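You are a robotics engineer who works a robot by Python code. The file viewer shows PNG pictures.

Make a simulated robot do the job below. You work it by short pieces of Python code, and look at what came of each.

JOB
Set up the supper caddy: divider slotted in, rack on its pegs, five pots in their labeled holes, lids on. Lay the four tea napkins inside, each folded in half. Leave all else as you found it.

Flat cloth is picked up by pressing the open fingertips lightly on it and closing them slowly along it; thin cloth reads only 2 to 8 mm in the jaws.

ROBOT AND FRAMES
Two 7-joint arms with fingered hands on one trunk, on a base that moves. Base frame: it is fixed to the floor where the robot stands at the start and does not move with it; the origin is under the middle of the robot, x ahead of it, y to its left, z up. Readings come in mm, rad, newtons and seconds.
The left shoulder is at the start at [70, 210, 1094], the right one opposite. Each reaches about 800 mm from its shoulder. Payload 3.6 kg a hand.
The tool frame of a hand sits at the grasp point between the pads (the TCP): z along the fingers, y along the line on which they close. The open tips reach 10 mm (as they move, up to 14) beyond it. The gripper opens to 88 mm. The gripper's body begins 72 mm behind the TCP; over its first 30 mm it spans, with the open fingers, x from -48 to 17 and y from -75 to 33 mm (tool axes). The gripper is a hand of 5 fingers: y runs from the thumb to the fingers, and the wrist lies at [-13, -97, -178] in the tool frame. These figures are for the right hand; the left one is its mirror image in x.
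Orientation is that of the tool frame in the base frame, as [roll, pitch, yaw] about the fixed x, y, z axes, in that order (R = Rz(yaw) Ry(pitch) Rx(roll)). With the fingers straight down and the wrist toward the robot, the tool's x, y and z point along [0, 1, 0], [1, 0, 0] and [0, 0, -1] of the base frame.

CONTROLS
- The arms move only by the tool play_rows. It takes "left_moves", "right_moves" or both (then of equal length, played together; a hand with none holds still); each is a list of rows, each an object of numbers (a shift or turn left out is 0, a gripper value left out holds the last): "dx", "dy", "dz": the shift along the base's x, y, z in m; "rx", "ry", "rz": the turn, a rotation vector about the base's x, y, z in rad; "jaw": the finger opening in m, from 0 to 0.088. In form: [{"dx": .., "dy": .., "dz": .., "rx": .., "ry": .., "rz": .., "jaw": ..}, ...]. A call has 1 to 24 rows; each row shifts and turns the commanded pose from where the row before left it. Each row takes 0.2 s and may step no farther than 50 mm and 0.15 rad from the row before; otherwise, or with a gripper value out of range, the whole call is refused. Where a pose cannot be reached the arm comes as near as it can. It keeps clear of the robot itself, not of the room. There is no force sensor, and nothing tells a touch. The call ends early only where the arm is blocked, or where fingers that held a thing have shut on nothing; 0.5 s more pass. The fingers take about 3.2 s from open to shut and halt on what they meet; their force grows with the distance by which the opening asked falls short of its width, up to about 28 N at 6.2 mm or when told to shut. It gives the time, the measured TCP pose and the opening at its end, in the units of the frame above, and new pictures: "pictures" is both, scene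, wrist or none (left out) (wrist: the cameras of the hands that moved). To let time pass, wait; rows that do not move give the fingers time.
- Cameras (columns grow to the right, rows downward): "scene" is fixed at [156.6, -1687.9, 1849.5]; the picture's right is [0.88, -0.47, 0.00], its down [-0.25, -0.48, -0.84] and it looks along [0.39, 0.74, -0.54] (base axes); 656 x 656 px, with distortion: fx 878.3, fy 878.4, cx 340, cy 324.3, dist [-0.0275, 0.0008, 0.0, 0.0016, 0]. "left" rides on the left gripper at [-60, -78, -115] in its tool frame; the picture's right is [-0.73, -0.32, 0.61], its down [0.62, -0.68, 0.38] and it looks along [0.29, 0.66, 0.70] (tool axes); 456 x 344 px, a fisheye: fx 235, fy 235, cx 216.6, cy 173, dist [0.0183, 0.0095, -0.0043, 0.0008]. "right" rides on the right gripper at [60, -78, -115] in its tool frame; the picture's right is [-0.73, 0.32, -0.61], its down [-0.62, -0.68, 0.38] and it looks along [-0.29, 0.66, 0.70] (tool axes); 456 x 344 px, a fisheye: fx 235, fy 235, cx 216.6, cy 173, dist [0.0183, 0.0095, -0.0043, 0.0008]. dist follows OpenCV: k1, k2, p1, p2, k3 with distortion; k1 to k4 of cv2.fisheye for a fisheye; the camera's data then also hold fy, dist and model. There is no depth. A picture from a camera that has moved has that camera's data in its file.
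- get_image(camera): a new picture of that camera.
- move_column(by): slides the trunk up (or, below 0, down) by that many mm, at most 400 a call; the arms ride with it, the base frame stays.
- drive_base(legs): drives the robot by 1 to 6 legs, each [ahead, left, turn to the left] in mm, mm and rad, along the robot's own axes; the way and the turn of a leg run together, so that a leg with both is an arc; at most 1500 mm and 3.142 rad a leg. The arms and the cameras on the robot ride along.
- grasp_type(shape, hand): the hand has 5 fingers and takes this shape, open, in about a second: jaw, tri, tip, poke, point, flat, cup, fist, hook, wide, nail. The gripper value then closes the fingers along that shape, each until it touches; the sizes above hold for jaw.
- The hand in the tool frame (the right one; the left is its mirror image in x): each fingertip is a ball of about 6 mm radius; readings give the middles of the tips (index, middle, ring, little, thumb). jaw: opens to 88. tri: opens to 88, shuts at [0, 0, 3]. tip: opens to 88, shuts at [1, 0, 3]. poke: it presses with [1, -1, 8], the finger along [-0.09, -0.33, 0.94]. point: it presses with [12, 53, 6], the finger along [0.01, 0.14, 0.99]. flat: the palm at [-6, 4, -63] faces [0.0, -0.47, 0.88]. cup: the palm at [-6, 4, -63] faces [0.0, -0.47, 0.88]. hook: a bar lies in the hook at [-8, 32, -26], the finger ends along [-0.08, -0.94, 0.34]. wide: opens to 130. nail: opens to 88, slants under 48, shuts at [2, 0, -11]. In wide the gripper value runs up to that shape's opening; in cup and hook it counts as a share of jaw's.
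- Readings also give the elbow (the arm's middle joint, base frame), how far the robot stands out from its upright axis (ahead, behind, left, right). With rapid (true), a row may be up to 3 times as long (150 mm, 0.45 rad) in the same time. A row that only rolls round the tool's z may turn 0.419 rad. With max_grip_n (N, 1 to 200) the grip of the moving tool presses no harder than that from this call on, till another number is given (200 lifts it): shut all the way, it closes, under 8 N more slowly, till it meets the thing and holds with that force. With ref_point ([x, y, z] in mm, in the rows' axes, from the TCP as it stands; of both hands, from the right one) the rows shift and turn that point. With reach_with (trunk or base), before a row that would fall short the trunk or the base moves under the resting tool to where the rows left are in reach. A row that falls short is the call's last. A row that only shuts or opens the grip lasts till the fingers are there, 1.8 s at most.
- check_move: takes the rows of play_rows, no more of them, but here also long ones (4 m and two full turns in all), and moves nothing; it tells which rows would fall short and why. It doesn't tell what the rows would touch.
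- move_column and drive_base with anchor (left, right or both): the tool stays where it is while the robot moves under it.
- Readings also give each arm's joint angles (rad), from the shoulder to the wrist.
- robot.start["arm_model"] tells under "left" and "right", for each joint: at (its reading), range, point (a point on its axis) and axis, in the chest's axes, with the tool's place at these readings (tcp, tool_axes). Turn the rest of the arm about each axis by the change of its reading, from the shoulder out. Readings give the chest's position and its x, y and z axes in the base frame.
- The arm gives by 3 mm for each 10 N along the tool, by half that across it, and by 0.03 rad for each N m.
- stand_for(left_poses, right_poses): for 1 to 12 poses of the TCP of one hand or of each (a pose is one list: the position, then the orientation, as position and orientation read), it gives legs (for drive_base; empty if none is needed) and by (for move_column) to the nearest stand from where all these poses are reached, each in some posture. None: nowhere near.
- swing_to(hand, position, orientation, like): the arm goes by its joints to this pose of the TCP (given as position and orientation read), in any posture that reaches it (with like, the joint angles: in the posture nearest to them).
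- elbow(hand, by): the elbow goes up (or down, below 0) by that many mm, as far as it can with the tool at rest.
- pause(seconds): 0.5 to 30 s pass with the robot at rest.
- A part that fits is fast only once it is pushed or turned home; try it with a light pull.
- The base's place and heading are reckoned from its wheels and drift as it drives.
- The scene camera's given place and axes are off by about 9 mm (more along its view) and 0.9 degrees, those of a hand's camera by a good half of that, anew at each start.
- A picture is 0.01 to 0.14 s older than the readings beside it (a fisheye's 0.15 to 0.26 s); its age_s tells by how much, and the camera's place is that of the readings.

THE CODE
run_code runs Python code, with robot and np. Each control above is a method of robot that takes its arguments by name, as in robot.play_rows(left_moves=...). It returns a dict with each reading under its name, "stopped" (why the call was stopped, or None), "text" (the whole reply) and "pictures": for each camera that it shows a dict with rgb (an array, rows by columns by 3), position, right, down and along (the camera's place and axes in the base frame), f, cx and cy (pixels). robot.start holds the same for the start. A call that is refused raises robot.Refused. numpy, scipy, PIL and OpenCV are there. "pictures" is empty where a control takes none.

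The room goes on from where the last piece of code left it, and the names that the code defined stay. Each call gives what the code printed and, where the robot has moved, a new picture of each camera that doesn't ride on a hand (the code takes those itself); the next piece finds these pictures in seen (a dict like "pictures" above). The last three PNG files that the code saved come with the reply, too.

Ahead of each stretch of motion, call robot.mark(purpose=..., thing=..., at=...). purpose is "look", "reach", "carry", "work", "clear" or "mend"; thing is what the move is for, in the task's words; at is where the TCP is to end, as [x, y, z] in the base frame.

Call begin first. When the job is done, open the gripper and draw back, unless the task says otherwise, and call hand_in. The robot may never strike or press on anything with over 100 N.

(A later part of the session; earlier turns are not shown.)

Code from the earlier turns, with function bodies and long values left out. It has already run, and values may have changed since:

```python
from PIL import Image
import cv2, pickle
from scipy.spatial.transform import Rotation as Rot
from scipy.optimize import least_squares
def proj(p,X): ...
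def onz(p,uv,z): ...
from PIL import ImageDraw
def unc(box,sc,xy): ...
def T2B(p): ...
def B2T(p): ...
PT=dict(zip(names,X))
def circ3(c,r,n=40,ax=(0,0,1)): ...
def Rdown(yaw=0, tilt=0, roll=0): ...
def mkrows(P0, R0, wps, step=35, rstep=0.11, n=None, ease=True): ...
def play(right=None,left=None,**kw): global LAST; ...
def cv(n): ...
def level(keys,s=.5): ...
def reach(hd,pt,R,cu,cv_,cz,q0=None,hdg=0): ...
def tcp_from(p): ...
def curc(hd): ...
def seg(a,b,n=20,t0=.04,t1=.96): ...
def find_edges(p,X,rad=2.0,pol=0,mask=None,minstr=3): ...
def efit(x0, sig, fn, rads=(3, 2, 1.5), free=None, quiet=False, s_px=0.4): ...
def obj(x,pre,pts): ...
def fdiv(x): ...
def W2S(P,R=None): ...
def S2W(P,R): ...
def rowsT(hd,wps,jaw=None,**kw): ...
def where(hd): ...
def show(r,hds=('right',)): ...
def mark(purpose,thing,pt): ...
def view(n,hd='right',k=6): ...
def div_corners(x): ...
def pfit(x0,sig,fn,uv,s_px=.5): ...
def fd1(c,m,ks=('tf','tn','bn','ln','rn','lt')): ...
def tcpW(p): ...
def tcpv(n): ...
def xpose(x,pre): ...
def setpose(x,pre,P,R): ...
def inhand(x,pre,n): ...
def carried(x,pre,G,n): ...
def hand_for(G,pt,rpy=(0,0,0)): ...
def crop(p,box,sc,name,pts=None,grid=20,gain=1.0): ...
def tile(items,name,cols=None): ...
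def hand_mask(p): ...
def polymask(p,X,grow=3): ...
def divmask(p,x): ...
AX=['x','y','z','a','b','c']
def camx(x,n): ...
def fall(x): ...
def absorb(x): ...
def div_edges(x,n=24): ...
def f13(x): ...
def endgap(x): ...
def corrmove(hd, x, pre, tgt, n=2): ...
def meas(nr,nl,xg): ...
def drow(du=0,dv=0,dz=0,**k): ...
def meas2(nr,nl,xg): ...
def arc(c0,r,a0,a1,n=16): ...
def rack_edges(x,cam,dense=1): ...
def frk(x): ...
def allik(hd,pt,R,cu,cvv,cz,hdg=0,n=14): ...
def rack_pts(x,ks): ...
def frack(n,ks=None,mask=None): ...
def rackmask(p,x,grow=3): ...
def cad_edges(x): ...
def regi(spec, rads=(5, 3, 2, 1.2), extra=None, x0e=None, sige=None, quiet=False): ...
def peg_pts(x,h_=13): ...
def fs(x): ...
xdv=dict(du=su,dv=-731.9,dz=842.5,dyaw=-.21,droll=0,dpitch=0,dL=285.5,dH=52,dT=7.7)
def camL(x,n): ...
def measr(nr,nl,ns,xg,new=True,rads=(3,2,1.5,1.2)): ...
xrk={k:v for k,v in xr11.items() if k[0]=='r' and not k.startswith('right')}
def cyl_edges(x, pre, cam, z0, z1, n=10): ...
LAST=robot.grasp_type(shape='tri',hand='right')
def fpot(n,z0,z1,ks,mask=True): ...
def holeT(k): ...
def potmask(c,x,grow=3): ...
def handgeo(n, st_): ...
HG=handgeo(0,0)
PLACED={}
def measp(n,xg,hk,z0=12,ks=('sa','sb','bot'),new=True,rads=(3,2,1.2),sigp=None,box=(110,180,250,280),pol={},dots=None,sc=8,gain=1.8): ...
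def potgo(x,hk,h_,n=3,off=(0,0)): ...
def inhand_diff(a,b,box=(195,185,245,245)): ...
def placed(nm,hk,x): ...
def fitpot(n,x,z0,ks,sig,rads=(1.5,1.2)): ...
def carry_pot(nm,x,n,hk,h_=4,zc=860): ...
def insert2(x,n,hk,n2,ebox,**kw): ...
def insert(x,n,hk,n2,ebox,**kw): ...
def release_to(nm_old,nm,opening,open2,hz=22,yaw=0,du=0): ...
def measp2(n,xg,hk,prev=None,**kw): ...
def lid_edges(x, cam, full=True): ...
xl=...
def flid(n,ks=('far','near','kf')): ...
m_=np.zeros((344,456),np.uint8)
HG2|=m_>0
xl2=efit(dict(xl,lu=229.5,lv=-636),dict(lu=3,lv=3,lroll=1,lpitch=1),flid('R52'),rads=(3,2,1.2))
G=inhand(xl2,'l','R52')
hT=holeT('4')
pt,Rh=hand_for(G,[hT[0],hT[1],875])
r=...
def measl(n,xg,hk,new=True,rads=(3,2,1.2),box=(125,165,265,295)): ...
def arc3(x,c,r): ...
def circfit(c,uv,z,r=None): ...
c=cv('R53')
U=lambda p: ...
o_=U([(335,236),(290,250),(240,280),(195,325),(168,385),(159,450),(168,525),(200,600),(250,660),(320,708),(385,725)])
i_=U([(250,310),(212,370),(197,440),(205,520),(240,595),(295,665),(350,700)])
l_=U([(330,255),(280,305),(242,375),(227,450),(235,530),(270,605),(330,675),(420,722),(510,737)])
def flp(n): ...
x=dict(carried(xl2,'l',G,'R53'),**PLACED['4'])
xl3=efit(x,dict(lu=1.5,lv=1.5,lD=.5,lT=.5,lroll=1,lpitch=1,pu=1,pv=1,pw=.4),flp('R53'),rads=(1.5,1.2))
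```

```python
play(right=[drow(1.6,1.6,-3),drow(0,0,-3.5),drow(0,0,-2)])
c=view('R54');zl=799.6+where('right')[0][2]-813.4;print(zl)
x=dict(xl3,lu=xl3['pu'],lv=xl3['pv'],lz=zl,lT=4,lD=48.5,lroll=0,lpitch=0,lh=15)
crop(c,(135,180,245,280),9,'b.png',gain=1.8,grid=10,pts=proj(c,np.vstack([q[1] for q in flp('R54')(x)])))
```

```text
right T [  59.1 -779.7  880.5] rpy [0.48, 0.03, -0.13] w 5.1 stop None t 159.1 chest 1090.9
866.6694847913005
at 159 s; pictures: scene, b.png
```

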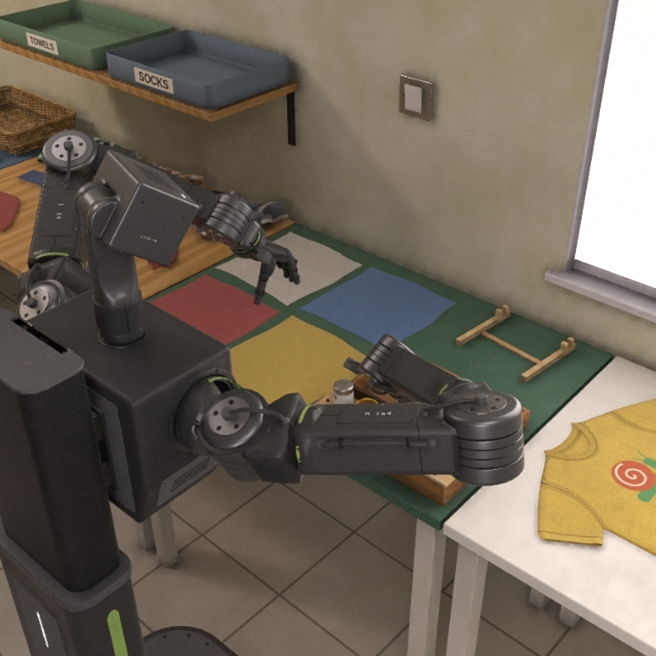

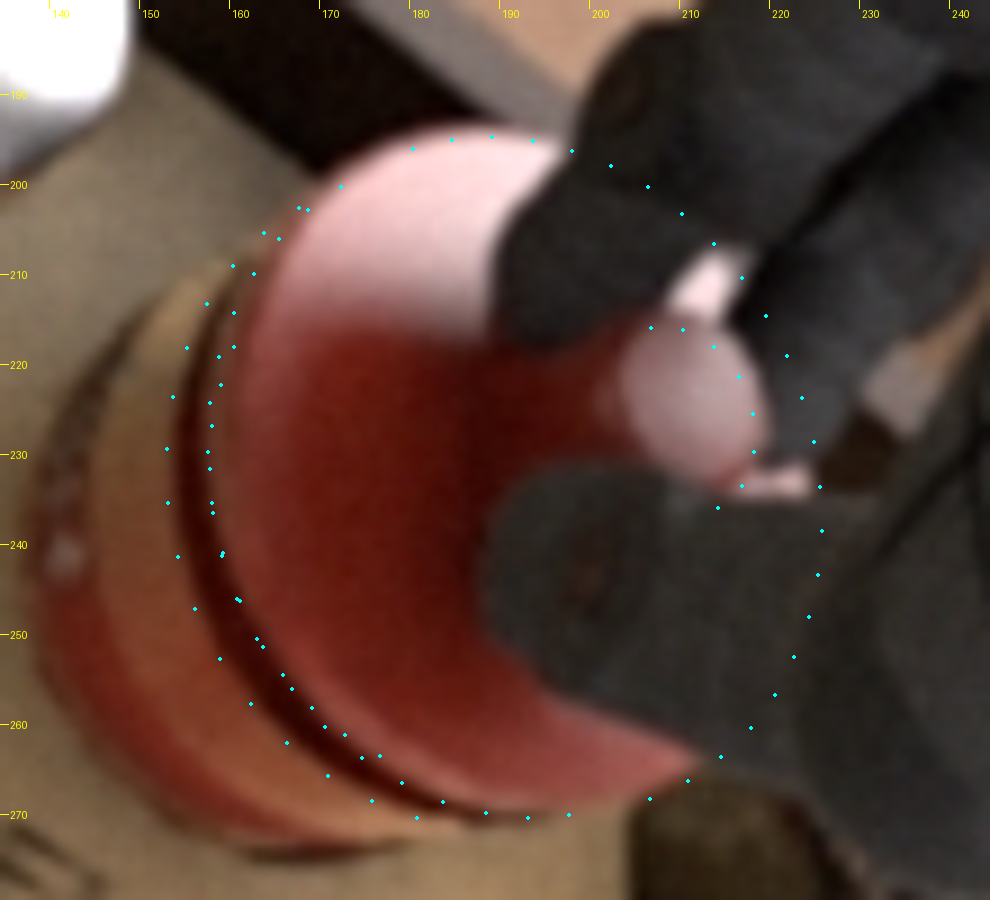

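```python
mark('work','red lid, pressed on the relish pot',[59,-780,873])
play(right=[drow(0,0,-2),drow(0,0,-2.5),drow(0,0,-2),drow(0,0,-1.5)])
c=view('R55');print(LAST['right_fingertips'])
crop(c,(135,180,245,280),8,'b.png',gain=1.8,grid=10)
```

```text
right T [  58.6 -779.6  874.3] rpy [0.46, -0.11, -0.11] w 5.1 stop None t 160.3 chest 1090.4
[[8.9, 4.7, 3.7], [-8.1, 6.6, 3.0], [-20.9, -4.1, -55.3], [-30.8, -5.0, -60.5], [-0.3, -12.1, 1.2]]
at 160 s; pictures: scene, b.png
```

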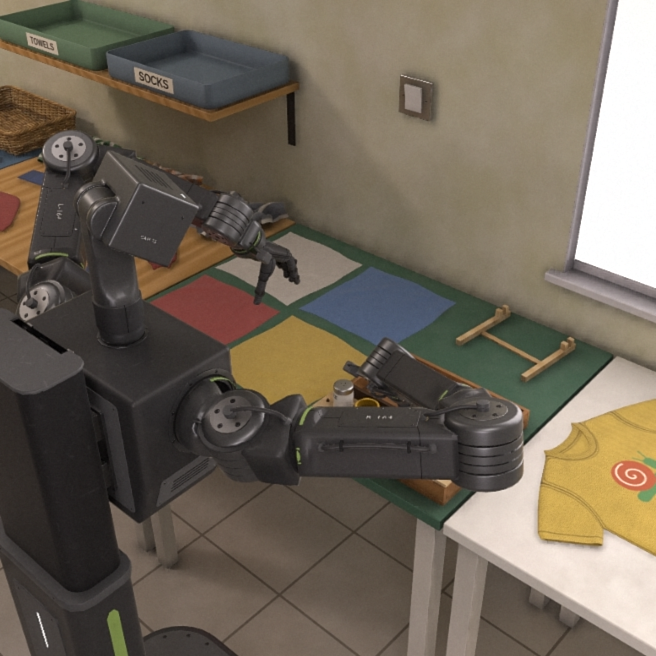

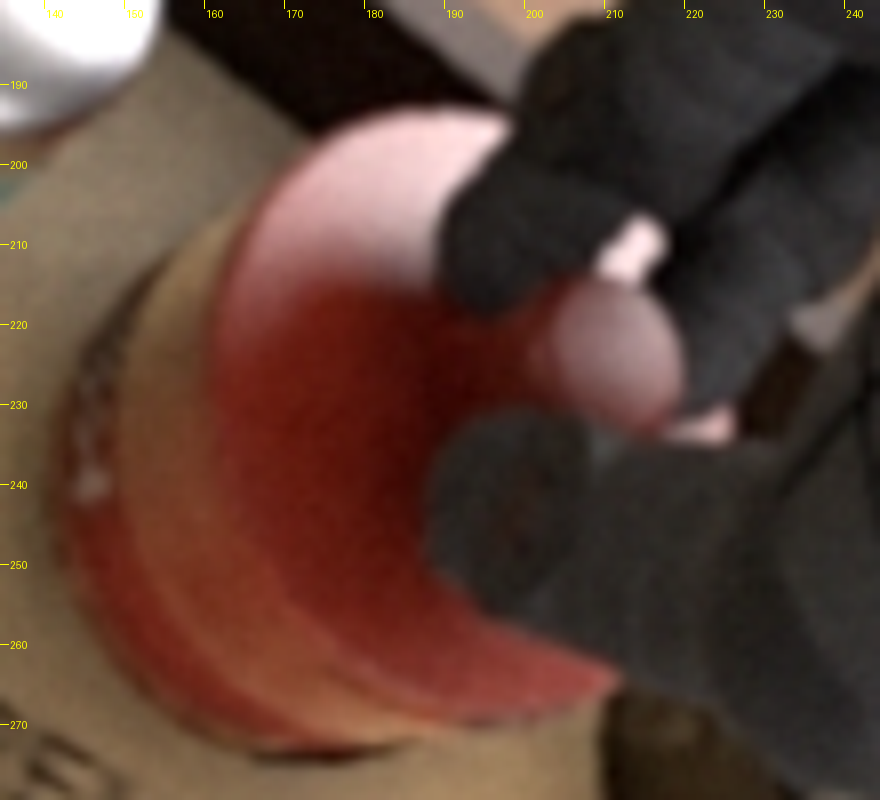

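```python
play(right=[drow(0,0,-1.5),drow(0,0,-1.5),drow()])
c2=view('R56');tile([(c,(135,180,245,280),5.5,None,1.8),(c2,(135,180,245,280),5.5,None,1.8)],'a.png',2)
P=where('right')[0];mark('clear','red lid',P+[0,0,30])
play(right=[drow(0,0,4.5),drow(0,0,1,jaw=.028),drow(),drow(),drow()])
mark('reach','yellow lid',[204,-782,813])
P=where('right')[0]
r=play(right=rowsT('right',[([P[0],P[1],897],None),([120,-783,897],Rdown(0)),([200,-783,865],None),([204,-783,835],None)],step=34));print(r['right_fingertips'])
c=view('R57')
xy=dict(lu=204,lv=-783,lz=799.6,lyaw=0,lroll=0,lpitch=0,lD=42.3,lT=4,lk=12.5,lh=15)
crop(c,(110,160,270,290),6,'b.png',gain=1.3,pts=proj(c,np.vstack(list(lid_edges(xy,c).values()))))
```

```text
right T [  58.6 -779.5  873.2] rpy [0.47, -0.23, -0.09] w 5.4 stop None t 161.0 chest 1090.5
right T [  58.8 -779.7  875. ] rpy [0.49, 0.01, -0.14] w 26.6 stop None t 162.7 chest 1090.4
right T [ 203.8 -783.3  835.3] rpy [0.08, -0.01, 0.35] w 26.9 stop None t 164.8 chest 1091.5
[[8.0, 19.9, 3.4], [-7.5, 19.9, 2.6], [-21.3, -4.8, -46.5], [-31.6, -8.1, -52.2], [-0.1, -20.8, 2.7]]
at 165 s; pictures: scene, a.png, b.png
```

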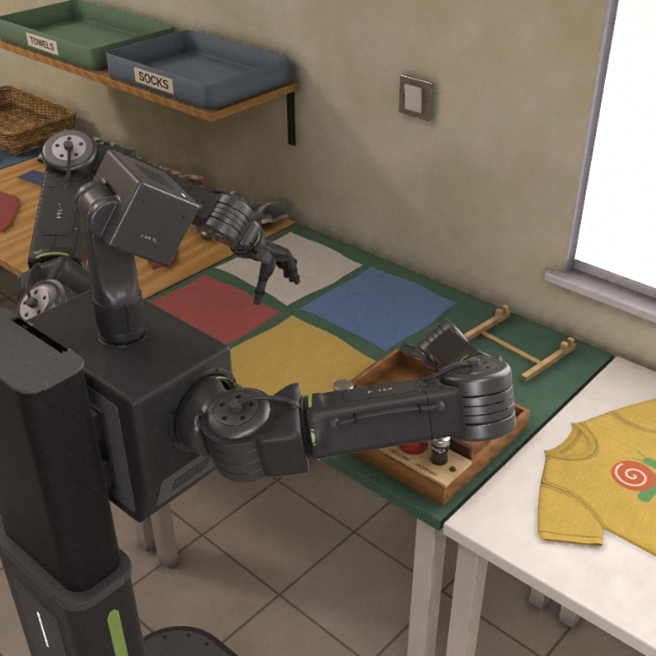

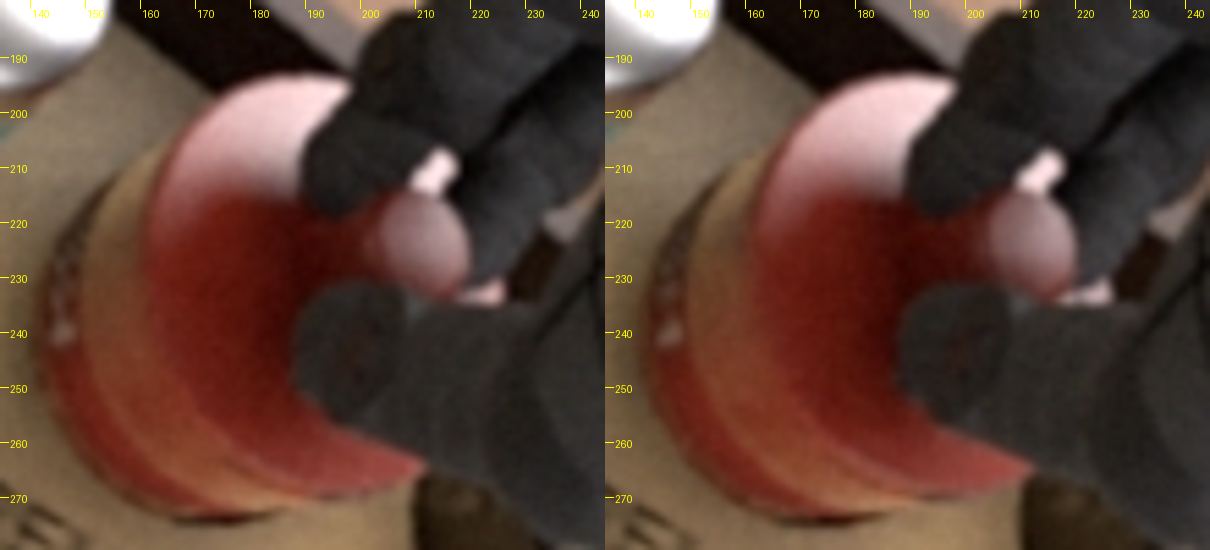

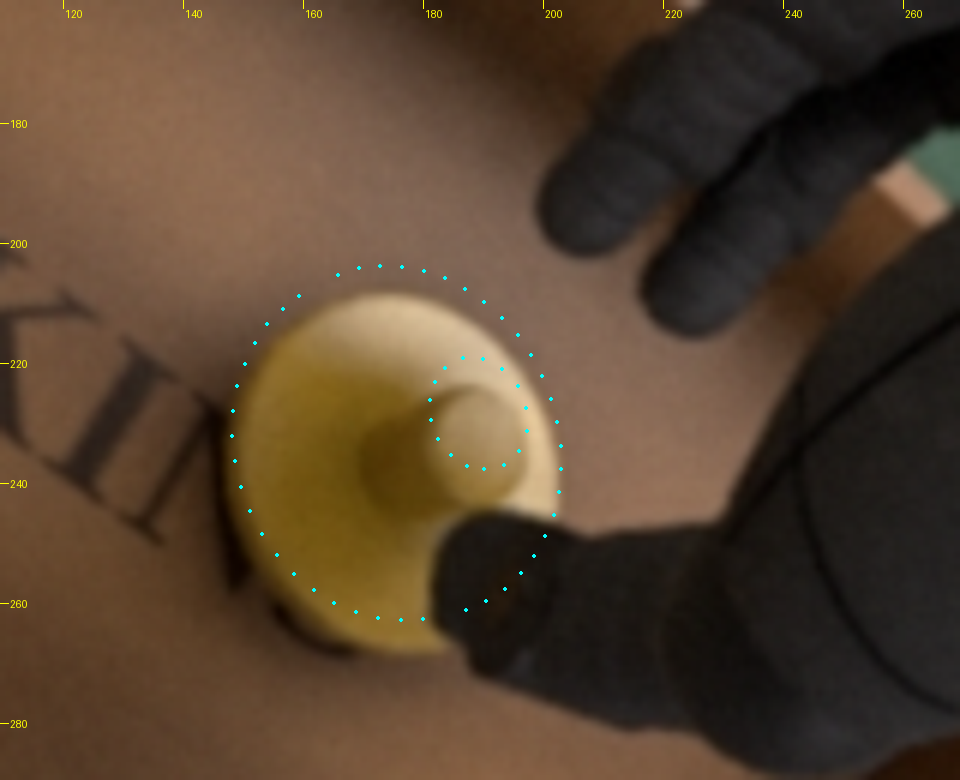

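```python
xy=efit(dict(xy,lu=201.4,lv=-785.2,lD=42.6),dict(lu=2,lv=2,lD=.4,lT=.3,lh=.5),lambda x:[(c,e,0,HG,k) for k,e in lid_edges(x,c).items() if k!='kn'],rads=(1.5,1.2))
r=play(right=rowsT('right',[([xy['lu']+.7,xy['lv'],813.4],Rdown(0))],step=12))
r=play(right=[{'jaw':0.0}],max_grip_n=8);print(r['right_fingertips'])
c=view('R58');assert 2<r['right_grip_width']<12
xy2=efit(dict(xy,lu=xy['lu']-.5),dict(lu=3,lv=3),flid('R58'),rads=(4,2.5,1.2))
crop(c,(140,170,260,280),5,'a.png',gain=1.4,pts=proj(c,np.vstack(list(lid_edges(xy2,c).values()))))
G=inhand(xy2,'l','R58');hT=holeT('2')
mark('carry','yellow lid',[hT[0],hT[1],874])
pt,Rh=hand_for(G,[hT[0]+.5,hT[1]+1.5,871]);print(pt)
r=play(right=rowsT('right',[([200,-784,850],None),([175,-750,885],Rh),([120,pt[1]-3,897],Rh),(pt+[10,0,9],Rh),(pt,Rh)],step=34))
c=view('R59');x=dict(carried(xy2,'l',G,'R59'),**PLACED['2']);x.update(pw=3.1,pD=42.8,pz=856.5,pu=hT[0]+.5,pv=hT[1]+1.5);print({k:round(float(v),1) for k,v in x.items()})
crop(c,(135,180,245,280),9,'b.png',gain=1.6,grid=10,pts=proj(c,np.vstack([q[1] for q in flp('R59')(x)])))
```

```text
lu=200.79(0.17) lv=-784.68(0.14) lD=41.42(0.30) lT=3.44(0.77) lh=15.25(0.30)
far:14 0.07/0.20 | near:13 0.05/0.52 | kf:5 -0.10/0.22
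right T [ 201.6 -784.2  813.2] rpy [0.11, 0.05, -0.16] w 26.9 stop None t 165.8 chest 1091.5
right T [ 201.6 -784.3  813.5] rpy [0.11, 0.02, -0.16] w 3.8 stop None t 167.6 chest 1091.5
[[8.2, 9.5, 4.9], [-6.8, 8.8, 2.9], [-20.3, -5.3, -51.2], [-29.9, -5.9, -56.1], [0.2, -10.2, 3.4]]
lu=200.48(0.14) lv=-784.83(0.15)
far:1 -0.53/0.00 | near:13 -0.08/0.41 | kf:3 -1.03/0.65
[  57.5 -679.9  884.9]
right T [  57.5 -679.5  884.9] rpy [0.09, -0.06, -0.15] w 4.2 stop None t 170.0 chest 1091.3
{'lu': 56.3, 'lv': -680.1, 'lz': 871.0, 'lyaw': 0.0, 'lroll': -0.0, 'lpitch': -0.1, 'lD': 41.4, 'lT': 3.4, 'lk': 12.5, 'lh': 15.2, 'ru': 49.7, 'rv': -732.3, 'rz': 823.3, 'ryaw': 0.1, 'rL': 305.0, 'rW': 76.5, 'rT': 6.0, 'rpu': 0.1, 'rhu': 6.2, 'rvpL': 139.4, 'rvpR': -138.4, 'rv1': 105.2, 'rv2': 50.4, 'rv3': 1.0, 'rv4': -51.5, 'rv5': -106.7, 'rdpL': 7.7, 'rdpR': 10.5, 'rd1': 38.2, 'rd2': 45.1, 'rd3': 27.6, 'rd4': 51.5, 'rd5': 31.7, 'rroll': 0.0, 'rpitch': 0.0, 'pu': 56.3, 'pv': -680.4, 'pz': 856.5, 'pD': 42.8, 'pH': 66.1, 'pyaw': -0.2, 'proll': 0.0, 'ppitch': 0.0, 'R44x': 0.7, 'R44y': 2.8, 'R44z': -1.0, 'R44a': -4.8, 'R44b': 3.7, 'R44c': 1.5, 'pw': 3.1}
at 170 s; pictures: scene, a.png, b.png
```

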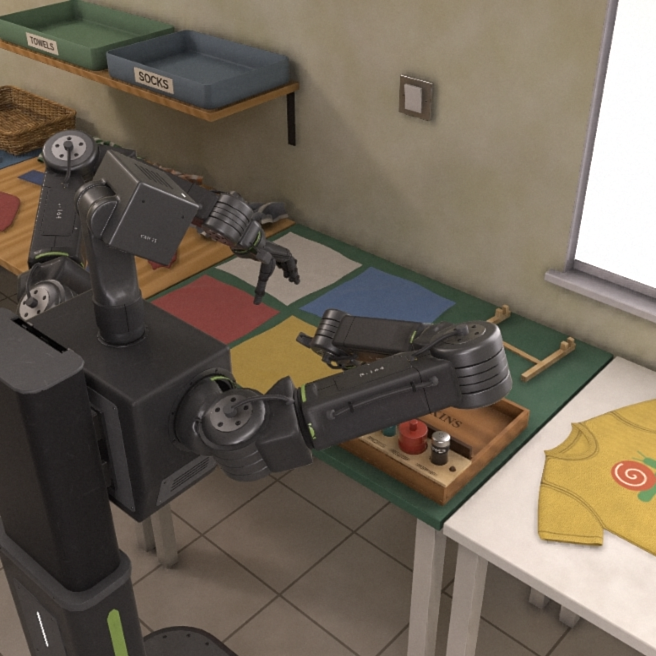

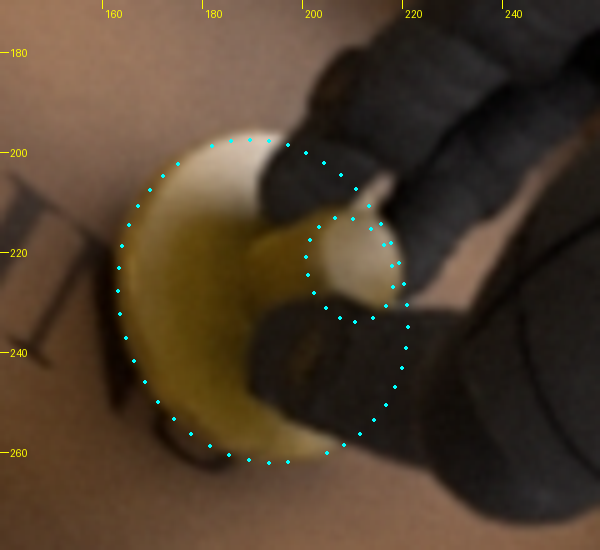

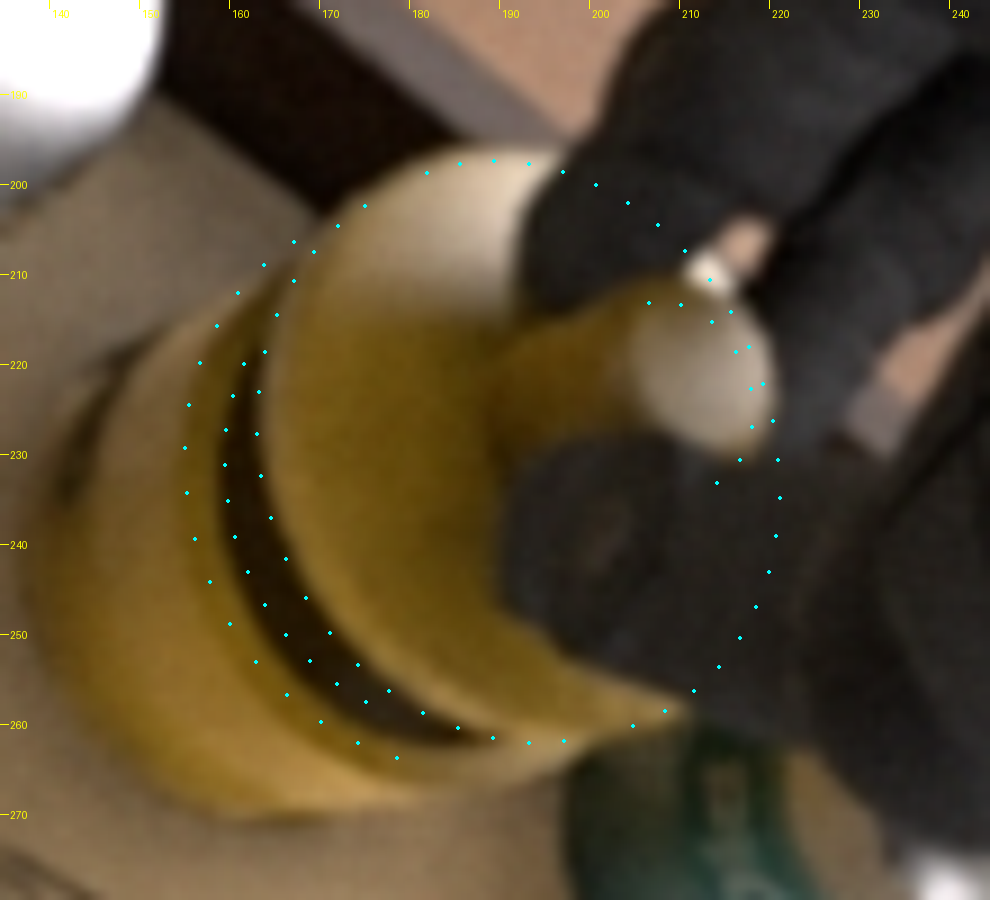

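```python
U=lambda p:unc((135,180),9,p)
i_=U([(275,280),(238,350),(220,430),(222,520),(250,605),(305,685),(380,733),(460,747)])
o_=U([(200,375),(178,460),(185,550),(222,650),(290,728),(380,778),(470,790),(550,772)])
l_=U([(330,208),(285,280),(260,370),(258,450),(280,550),(335,640),(420,710),(520,742),(600,738)])
a=circfit(c,i_,856.5,18.3);b=circfit(c,o_,856.5,21.4);l=circfit(c,l_,867.2,21.0);print(a,b,l,circfit(c,i_,856.5),circfit(c,o_,856.5),circfit(c,l_,867.2))
d=(np.array(a[0][:2])+b[0][:2])/2-l[0][:2];print(d)
play(right=[drow(d[0],d[1],-2),drow(0,0,-2)])
c1=view('R60')
mark('work','yellow lid, pressed on the mustard pot',[57,-681,873])
play(right=[drow(0,0,-2.5),drow(0,0,-2.5),drow(0,0,-2),drow(0,0,-2)])
c2=view('R61');tile([(c1,(135,180,245,280),6,None,1.6),(c2,(135,180,245,280),6,None,1.6)],'a.png',2)
```

```text
([55.0, -679.81, 20.0], 0.7) ([54.42, -680.9, 20.0], 0.13) ([56.8, -679.98, 20.0], 0.32) ([57.18, -681.52, 20.54], 0.29) ([54.55, -680.94, 21.51], 0.13) ([57.69, -680.53, 21.83], 0.17)
[-2.1 -0.4]
right T [  55.3 -680.2  881. ] rpy [0.12, 0.02, -0.15] w 4.2 stop None t 170.7 chest 1091.3
right T [  55.1 -679.8  873.6] rpy [0.14, -0.09, -0.13] w 4.2 stop None t 171.8 chest 1091.4
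at 172 s; pictures: scene, a.png
```

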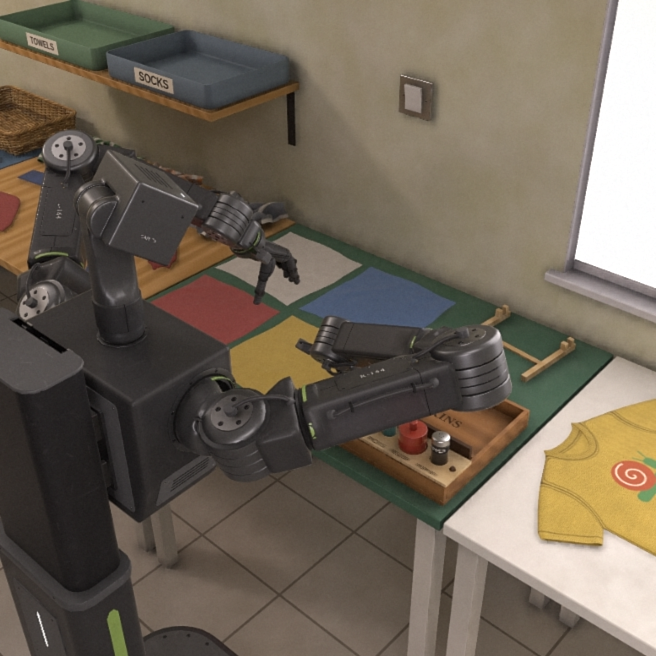

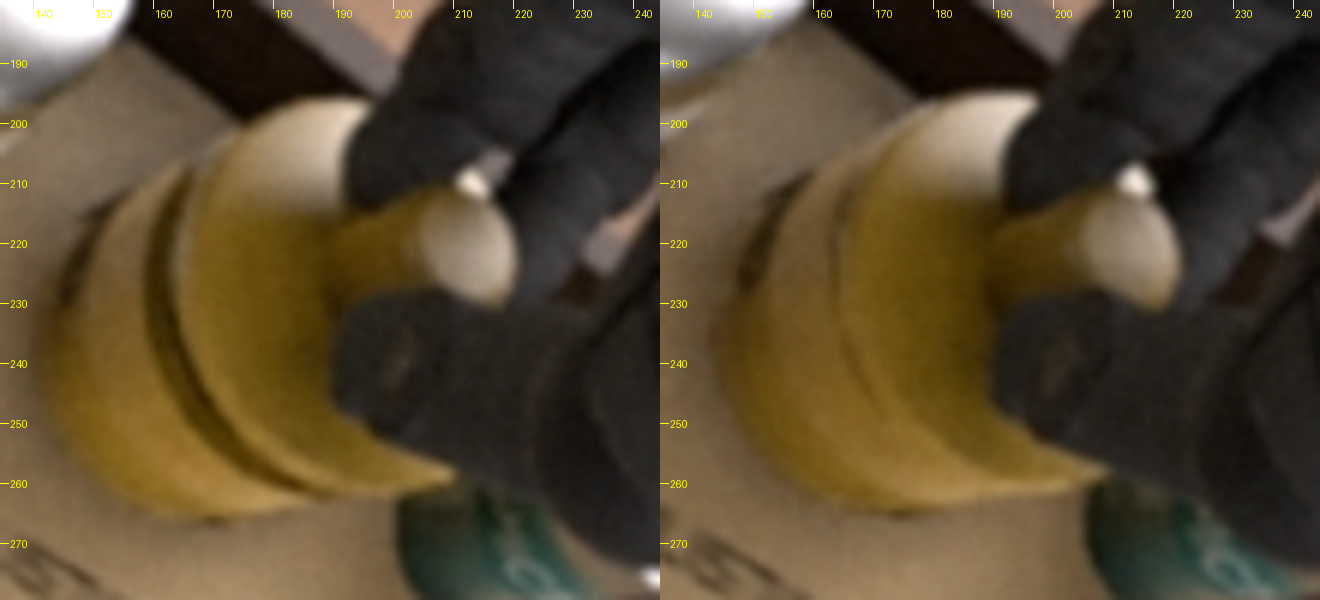

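```python
play(right=[drow(0,0,-1.5),drow(0,0,-1.5),drow()])
P=where('right')[0];mark('clear','yellow lid',P+[0,0,40])
play(right=[drow(0,0,4.2),drow(0,0,1,jaw=.028),drow(),drow(),drow()])
play(right=[drow(0,0,8),drow(3,3,18),drow(8,10,14)])
c=view('R62');cl=view('L13','left');cs=view('S11','scene')
crop(c,(0,0,456,344),2.5,'a.png',gain=1.4)
ZN=780.5
NC={'red':['red_nl','red_nr','red_fr','red_fl'],'yellow':['yel_nl','yel_nr','yel_fr','yel_fl'],'white':['wh_nl','wh_nr','wh_fr','wh_fl'],'blue':['bl_nl','bl_nr','bl_fr','bl_fl']}
for k,v in NC.items(): print(k,[B2T(PT[q])[:2].round(1).tolist() for q in v])
def ortho(c,u0,u1,v0,v1,z=ZN,res=1.0,gain=1.3):
    us=np.arange(u1,u0,-res);vs=np.arange(v1,v0,-res);Vv,Uu=np.meshgrid(vs,us)
    X=T2B(np.c_[Uu.ravel(),Vv.ravel(),np.full(Uu.size,z)]);uv=proj(c,X).astype(np.float32).reshape(*Uu.shape,2)
    return np.clip(cv2.remap(c['rgb'].astype(np.float32),uv[...,0],uv[...,1],cv2.INTER_CUBIC)*gain,0,255).astype(np.uint8)
def oshow(cams,box,name,z=ZN,res=1.0,pts=None,gain=1.3,step=50):
    ims=[]
    for c in cams:
        im=Image.fromarray(ortho(c,*box,z=z,res=res,gain=gain));d=ImageDraw.Draw(im)
        for u in range(int(np.ceil(box[0]/step)*step),box[1],step): y=(box[1]-u)/res;d.line([(0,y),(8,y)],fill=(255,255,255));d.text((10,y-5),str(u),fill=(255,255,255))
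        for v in range(int(np.ceil(box[2]/step)*step),box[3],step): x=(box[3]-v)/res;d.line([(x,0),(x,8)],fill=(255,255,255));d.text((x-10,10),str(v),fill=(255,255,255))
        for q in (pts if pts is not None else []): x=(box[3]-q[1])/res;y=(box[1]-q[0])/res;d.ellipse([x-2,y-2,x+2,y+2],fill=(0,255,255))
        ims.append(im)
    o=Image.new('RGB',(sum(i.width for i in ims),ims[0].height));x=0
    for i in ims: o.paste(i,(x,0));x+=i.width
    o.save(name)
oshow([cv('S0'),cl],(-30,580,-600,10),'b.png',res=.85,pts=[B2T(PT[q]) for v in NC.values() for q in v])
```

```text
right T [  55.1 -679.9  872.6] rpy [0.16, -0.18, -0.15] w 4.5 stop None t 172.5 chest 1091.4
right T [  54.9 -680.   873.6] rpy [0.11, 0.03, -0.14] w 27.2 stop None t 174.2 chest 1091.3
right T [  65.6 -666.5  914. ] rpy [0.09, 0.07, -0.13] w 27.2 stop None t 175.5 chest 1091.3
red [[12.5, -11.8], [10.6, -261.0], [260.6, -263.9], [262.3, -17.1]]
yellow [[16.8, -279.5], [3.8, -527.6], [256.0, -543.6], [267.5, -295.7]]
white [[299.3, -11.0], [290.5, -257.4], [541.9, -271.0], [550.9, -23.2]]
blue [[296.9, -288.3], [296.2, -535.5], [548.2, -540.3], [547.7, -294.0]]
at 175 s; pictures: scene, a.png, b.png
```

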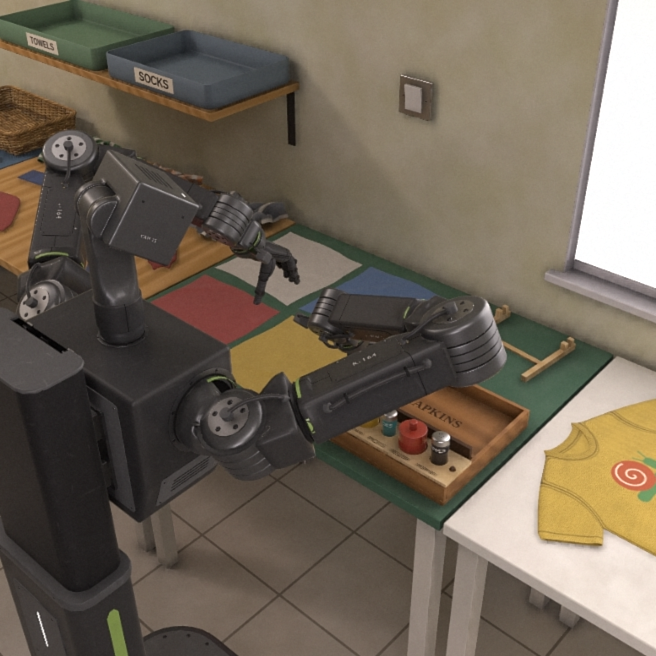

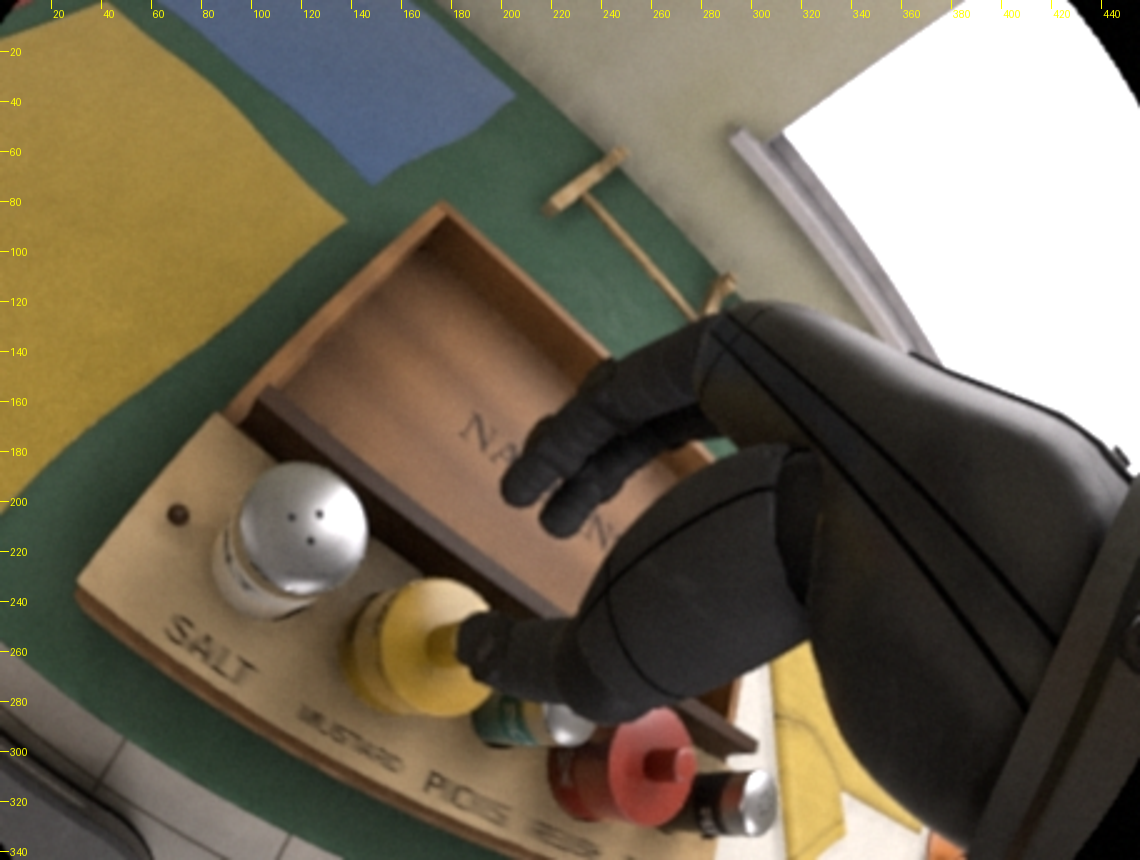

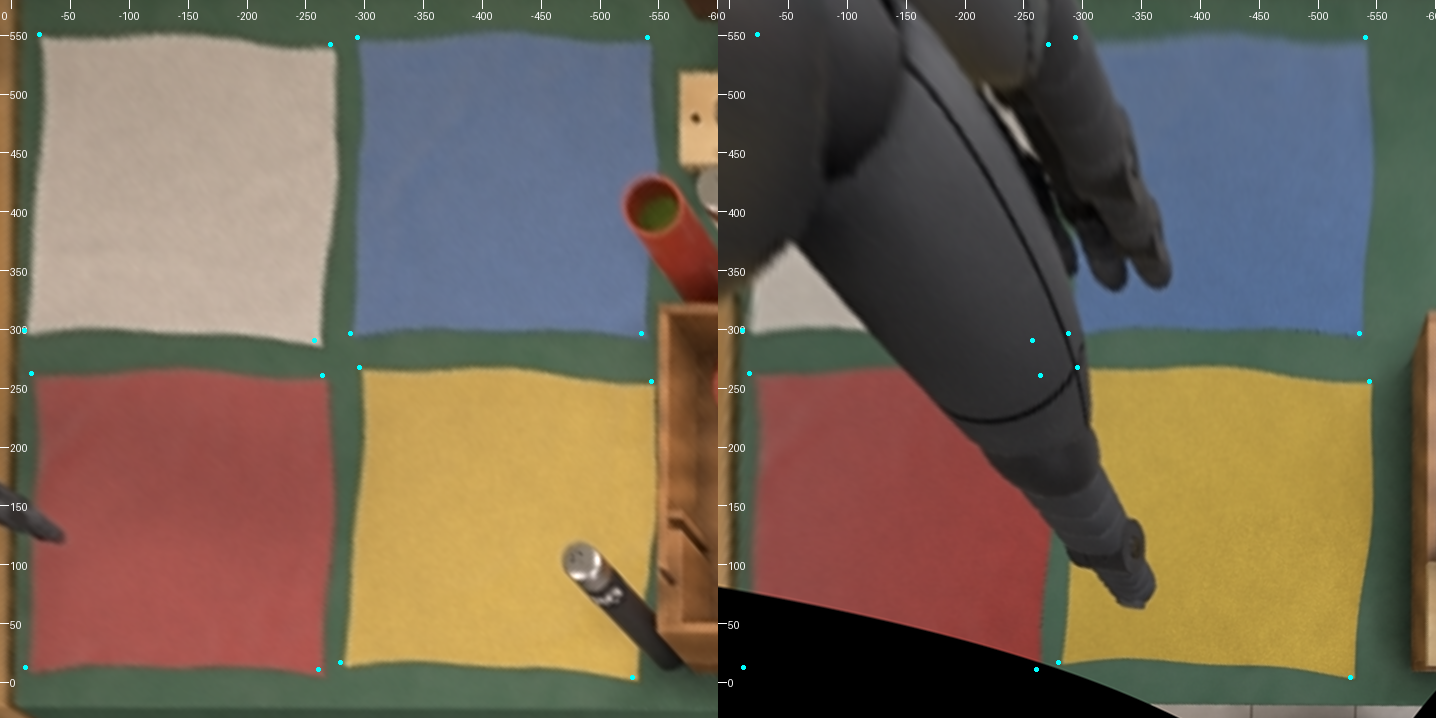

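```python
def rows2(wr,wl,step=35,rstep=.11,n=None,jaw=None,ease=True):
    Pr,Rr=curc('right');Pl,Rl=curc('left')
    a=[W2S(T2B(w[0]),w[1]) for w in wr];b=[W2S(T2B(w[0]),w[1]) for w in wl]
    if n is None: n=max(len(mkrows(Pr,Rr,a,step,rstep,ease=ease)),len(mkrows(Pl,Rl,b,step,rstep,ease=ease)))
    A=mkrows(Pr,Rr,a,step,rstep,n,ease);B=mkrows(Pl,Rl,b,step,rstep,n,ease)
    if jaw is not None: A[0]['jaw']=B[0]['jaw']=jaw/1000
    return A,B
def pinchpts(cs,half=100,bul=(1.5,-3)):
    nl,nr,fr,fl=[np.array(q,float) for q in cs];l=(nl+fl)/2;r=(nr+fr)/2;c0=(l+r)/2+bul;d=(l-r)/np.linalg.norm(l-r)
    return c0-half*d,c0+half*d,np.degrees(np.arctan2(-d[0],d[1]))
NAP={'yellow':[(14.3,-281.6),(1.6,-532),(256.5,-545),(267,-296)],'blue':[(294,-290),(294,-538),(546,-541),(548,-295)],'red':[(10,-17),(6,-266),(259,-268),(261,-20)],'white':[(297,-12),(284,-263),(539,-275),(550,-26)]}
pr,pl,yw=pinchpts(NAP['yellow']);print(pr,pl,yw)
mark('reach','yellow napkin',[pr[0],pr[1],789])
LAST=robot.grasp_type(shape='tri',hand='left')
Rn=Rdown(yw,1.8)
A,B=rows2([([95,-600,910],None),([pr[0]-5,pr[1]-15,890],Rn),([*pr,815],Rn)],[([pl[0]-10,pl[1]-15,900],Rn),([*pl,815],Rn)],jaw=32)
print(robot.check_move(right_moves=A+[{'dz':-.026}],left_moves=B+[{'dz':-.026}])['text'])
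```

```text
[ 131.7 -516.5] [ 141.  -316.8] -2.6598059232028897
every row is in reach
left fingertips at the last pose, as now bent (base frame): [[751.0, -242.0, 789.0], [747.0, -228.0, 788.0], [688.0, -234.0, 831.0], [684.0, -226.0, 838.0], [655.0, -268.0, 787.0]]
right fingertips at the last pose, as now bent (base frame): [[788.0, -425.0, 786.0], [793.0, -438.0, 786.0], [771.0, -460.0, 836.0], [774.0, -470.0, 841.0], [752.0, -445.0, 785.0]]
at 176 s; pictures: scene
```

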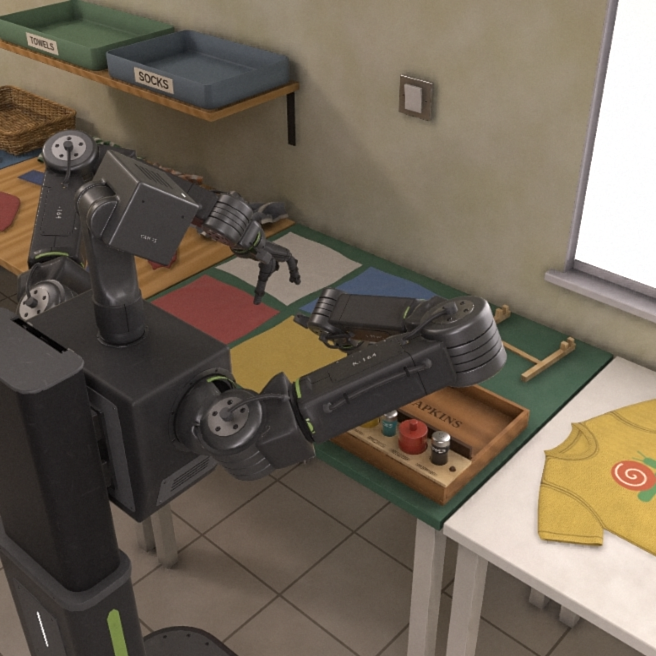

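```python
def chk(wr,wl):
    out={}
    for hd,w in(('right',wr),('left',wl)):
        P,R=curc(hd);rows=[]
        for pt,Rw in w:
            Q,S=W2S(T2B(pt),Rw);S=R if S is None else S;d=(Q-P)/1000;rv=Rot.from_matrix(S@R.T).as_rotvec()
            rows.append(dict(zip(['dx','dy','dz','rx','ry','rz'],map(float,[*d,*rv]))));P,R=Q,S
        out[hd+'_moves']=rows
    t=robot.check_move(**out)['text'];print('\n'.join(l for l in t.split('\n') if 'fingertips' not in l))
CV0=-732.2
def both(path): return [([p[0],p[1]-100,p[2]],p[3]) for p in path],[([p[0],p[1]+100,p[2]],p[3]) for p in path]
chk(*both([(136,-416,900,Rn),(136,-416,789,Rn),(136,-416,965,Rn),(140,CV0,965,Rdown(0)),(125,CV0,910,Rdown(0)),(250,CV0,805,Rdown(0,-20))]))
r=play(right=A,left=B,max_grip_n=200);print(r['left_fingertips'],r['right_fingertips'])
c=view('R63');cl=view('L14','left')
oshow([c,cl],(-20,300,-580,-260),'b.png',res=.55,pts=NAP['yellow']+[pr,pl])
```

```text
left hand would fall short: row 6 (row 6: the arm is stretched; short by 5.0 mm and 0.017 rad; the last pose is in reach with the trunk moved by -50.0 mm; with reach_with the robot looks for a place from which the rows are in reach)
right T [ 132.1 -517.7  814.9] rpy [-0.26, -1.82, -2.86] w 30.7 stop None t 179.5 chest 1090.6
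left T [ 140.6 -317.6  815.5] rpy [-0.03, -1.8, -2.73] w 32.0 stop None t 179.5 chest 1090.6
[[-6.6, 21.3, 3.9], [6.6, 21.5, 3.6], [20.8, -5.8, -46.2], [29.4, -6.5, -51.5], [-0.2, -22.7, 1.2]] [[8.0, 21.8, 2.5], [-7.0, 21.8, 3.3], [-20.7, -6.5, -48.0], [-30.9, -5.9, -52.0], [-0.4, -22.2, 2.8]]
at 180 s; pictures: scene, b.png
```

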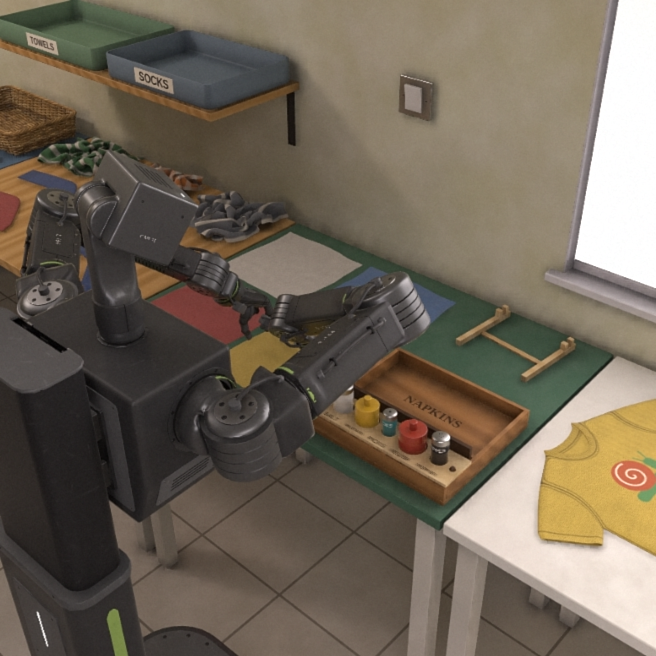

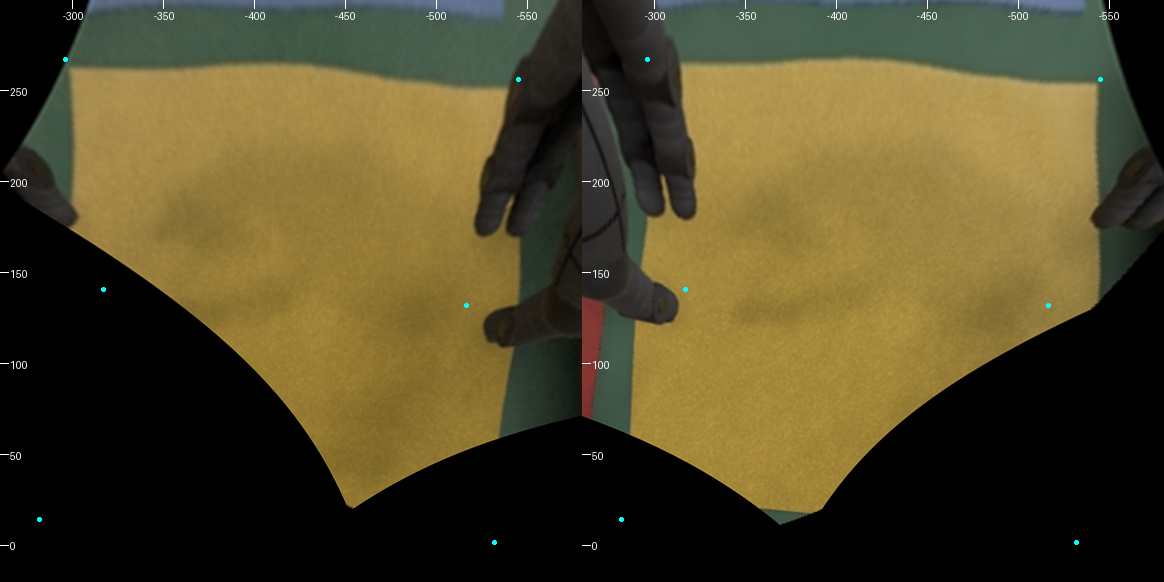

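```python
A,B=rows2([([pr[0]-1.5,pr[1],788],Rn)],[([pl[0]-1.5,pl[1],788],Rn)],n=4)
for R_ in(A,B):
    tot={k:sum(q[k] for q in R_) for k in R_[0]}
    for q,f_ in zip(R_,(.3,.4,.2,.1)): q.update({k:tot[k]*f_ for k in tot})
r=play(right=A,left=B);print(r['left_fingertips'],r['right_fingertips'])
```

```text
right T [ 130.1 -516.2  790.1] rpy [-0.24, -1.77, -2.85] w 31.7 stop None t 181.0 chest 1090.8
left T [ 139.1 -316.6  790.7] rpy [-0.08, -1.76, -2.76] w 31.4 stop None t 181.0 chest 1090.8
[[-6.6, 21.3, 3.9], [6.6, 21.5, 3.6], [20.8, -5.8, -46.2], [29.4, -6.5, -51.5], [0.1, -22.0, 2.5]] [[8.0, 21.8, 2.5], [-7.0, 21.8, 3.3], [-20.7, -6.5, -48.0], [-30.9, -5.9, -52.0], [-0.9, -23.0, 1.8]]
at 181 s; pictures: scene
```

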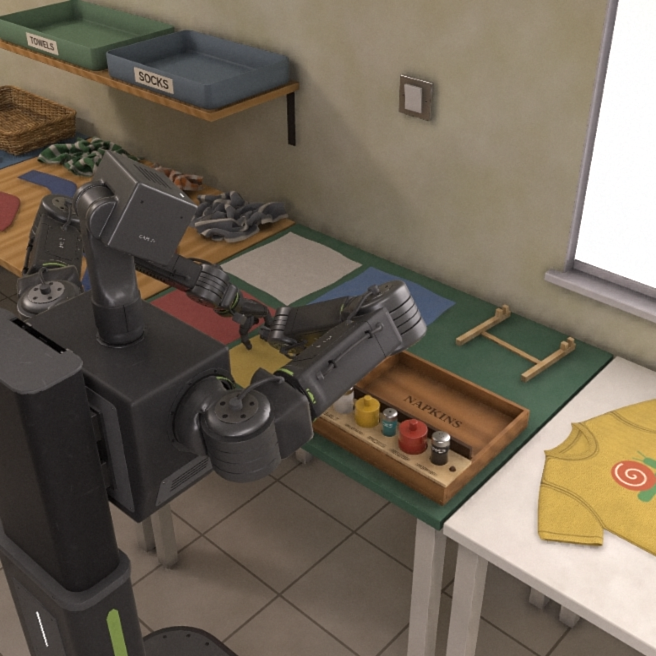

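```python
mark('work','yellow napkin, pinched on its middle line',[pr[0],pr[1],790])
def closerows(w0=32,up=.8): 
    js=list(np.arange(w0-4,0,-4))+[0,0]
    return [dict(jaw=float(j)/1000,dz=(up/2000 if i<2 else 0)) for i,j in enumerate(js)]
r=play(right=closerows(),left=closerows(),max_grip_n=200);print(r['left_fingertips'],r['right_fingertips'])
c=view('R64');cl=view('L15','left')
tile([(cl,(130,100,430,344),2.4,None,1.4),(c,(20,100,320,344),2.4,None,1.4)],'a.png',2)
```

```text
right T [ 130.7 -516.3  789.6] rpy [-0.29, -1.85, -2.84] w 0.0 stop None t 189.0 chest 1090.6
left T [ 139.1 -316.   789.3] rpy [-0.04, -1.8, -2.71] w 0.0 stop None t 189.0 chest 1090.6
[[-7.3, -0.6, 2.0], [8.3, -9.1, -3.0], [21.0, -2.9, -54.8], [31.0, -5.3, -58.6], [-0.2, 13.3, -3.0]] [[8.3, -1.0, 2.7], [-6.7, 0.2, 2.8], [-21.7, -4.4, -55.0], [-31.6, -4.8, -58.7], [1.6, 3.9, 1.9]]
at 190 s; pictures: scene, a.png
```

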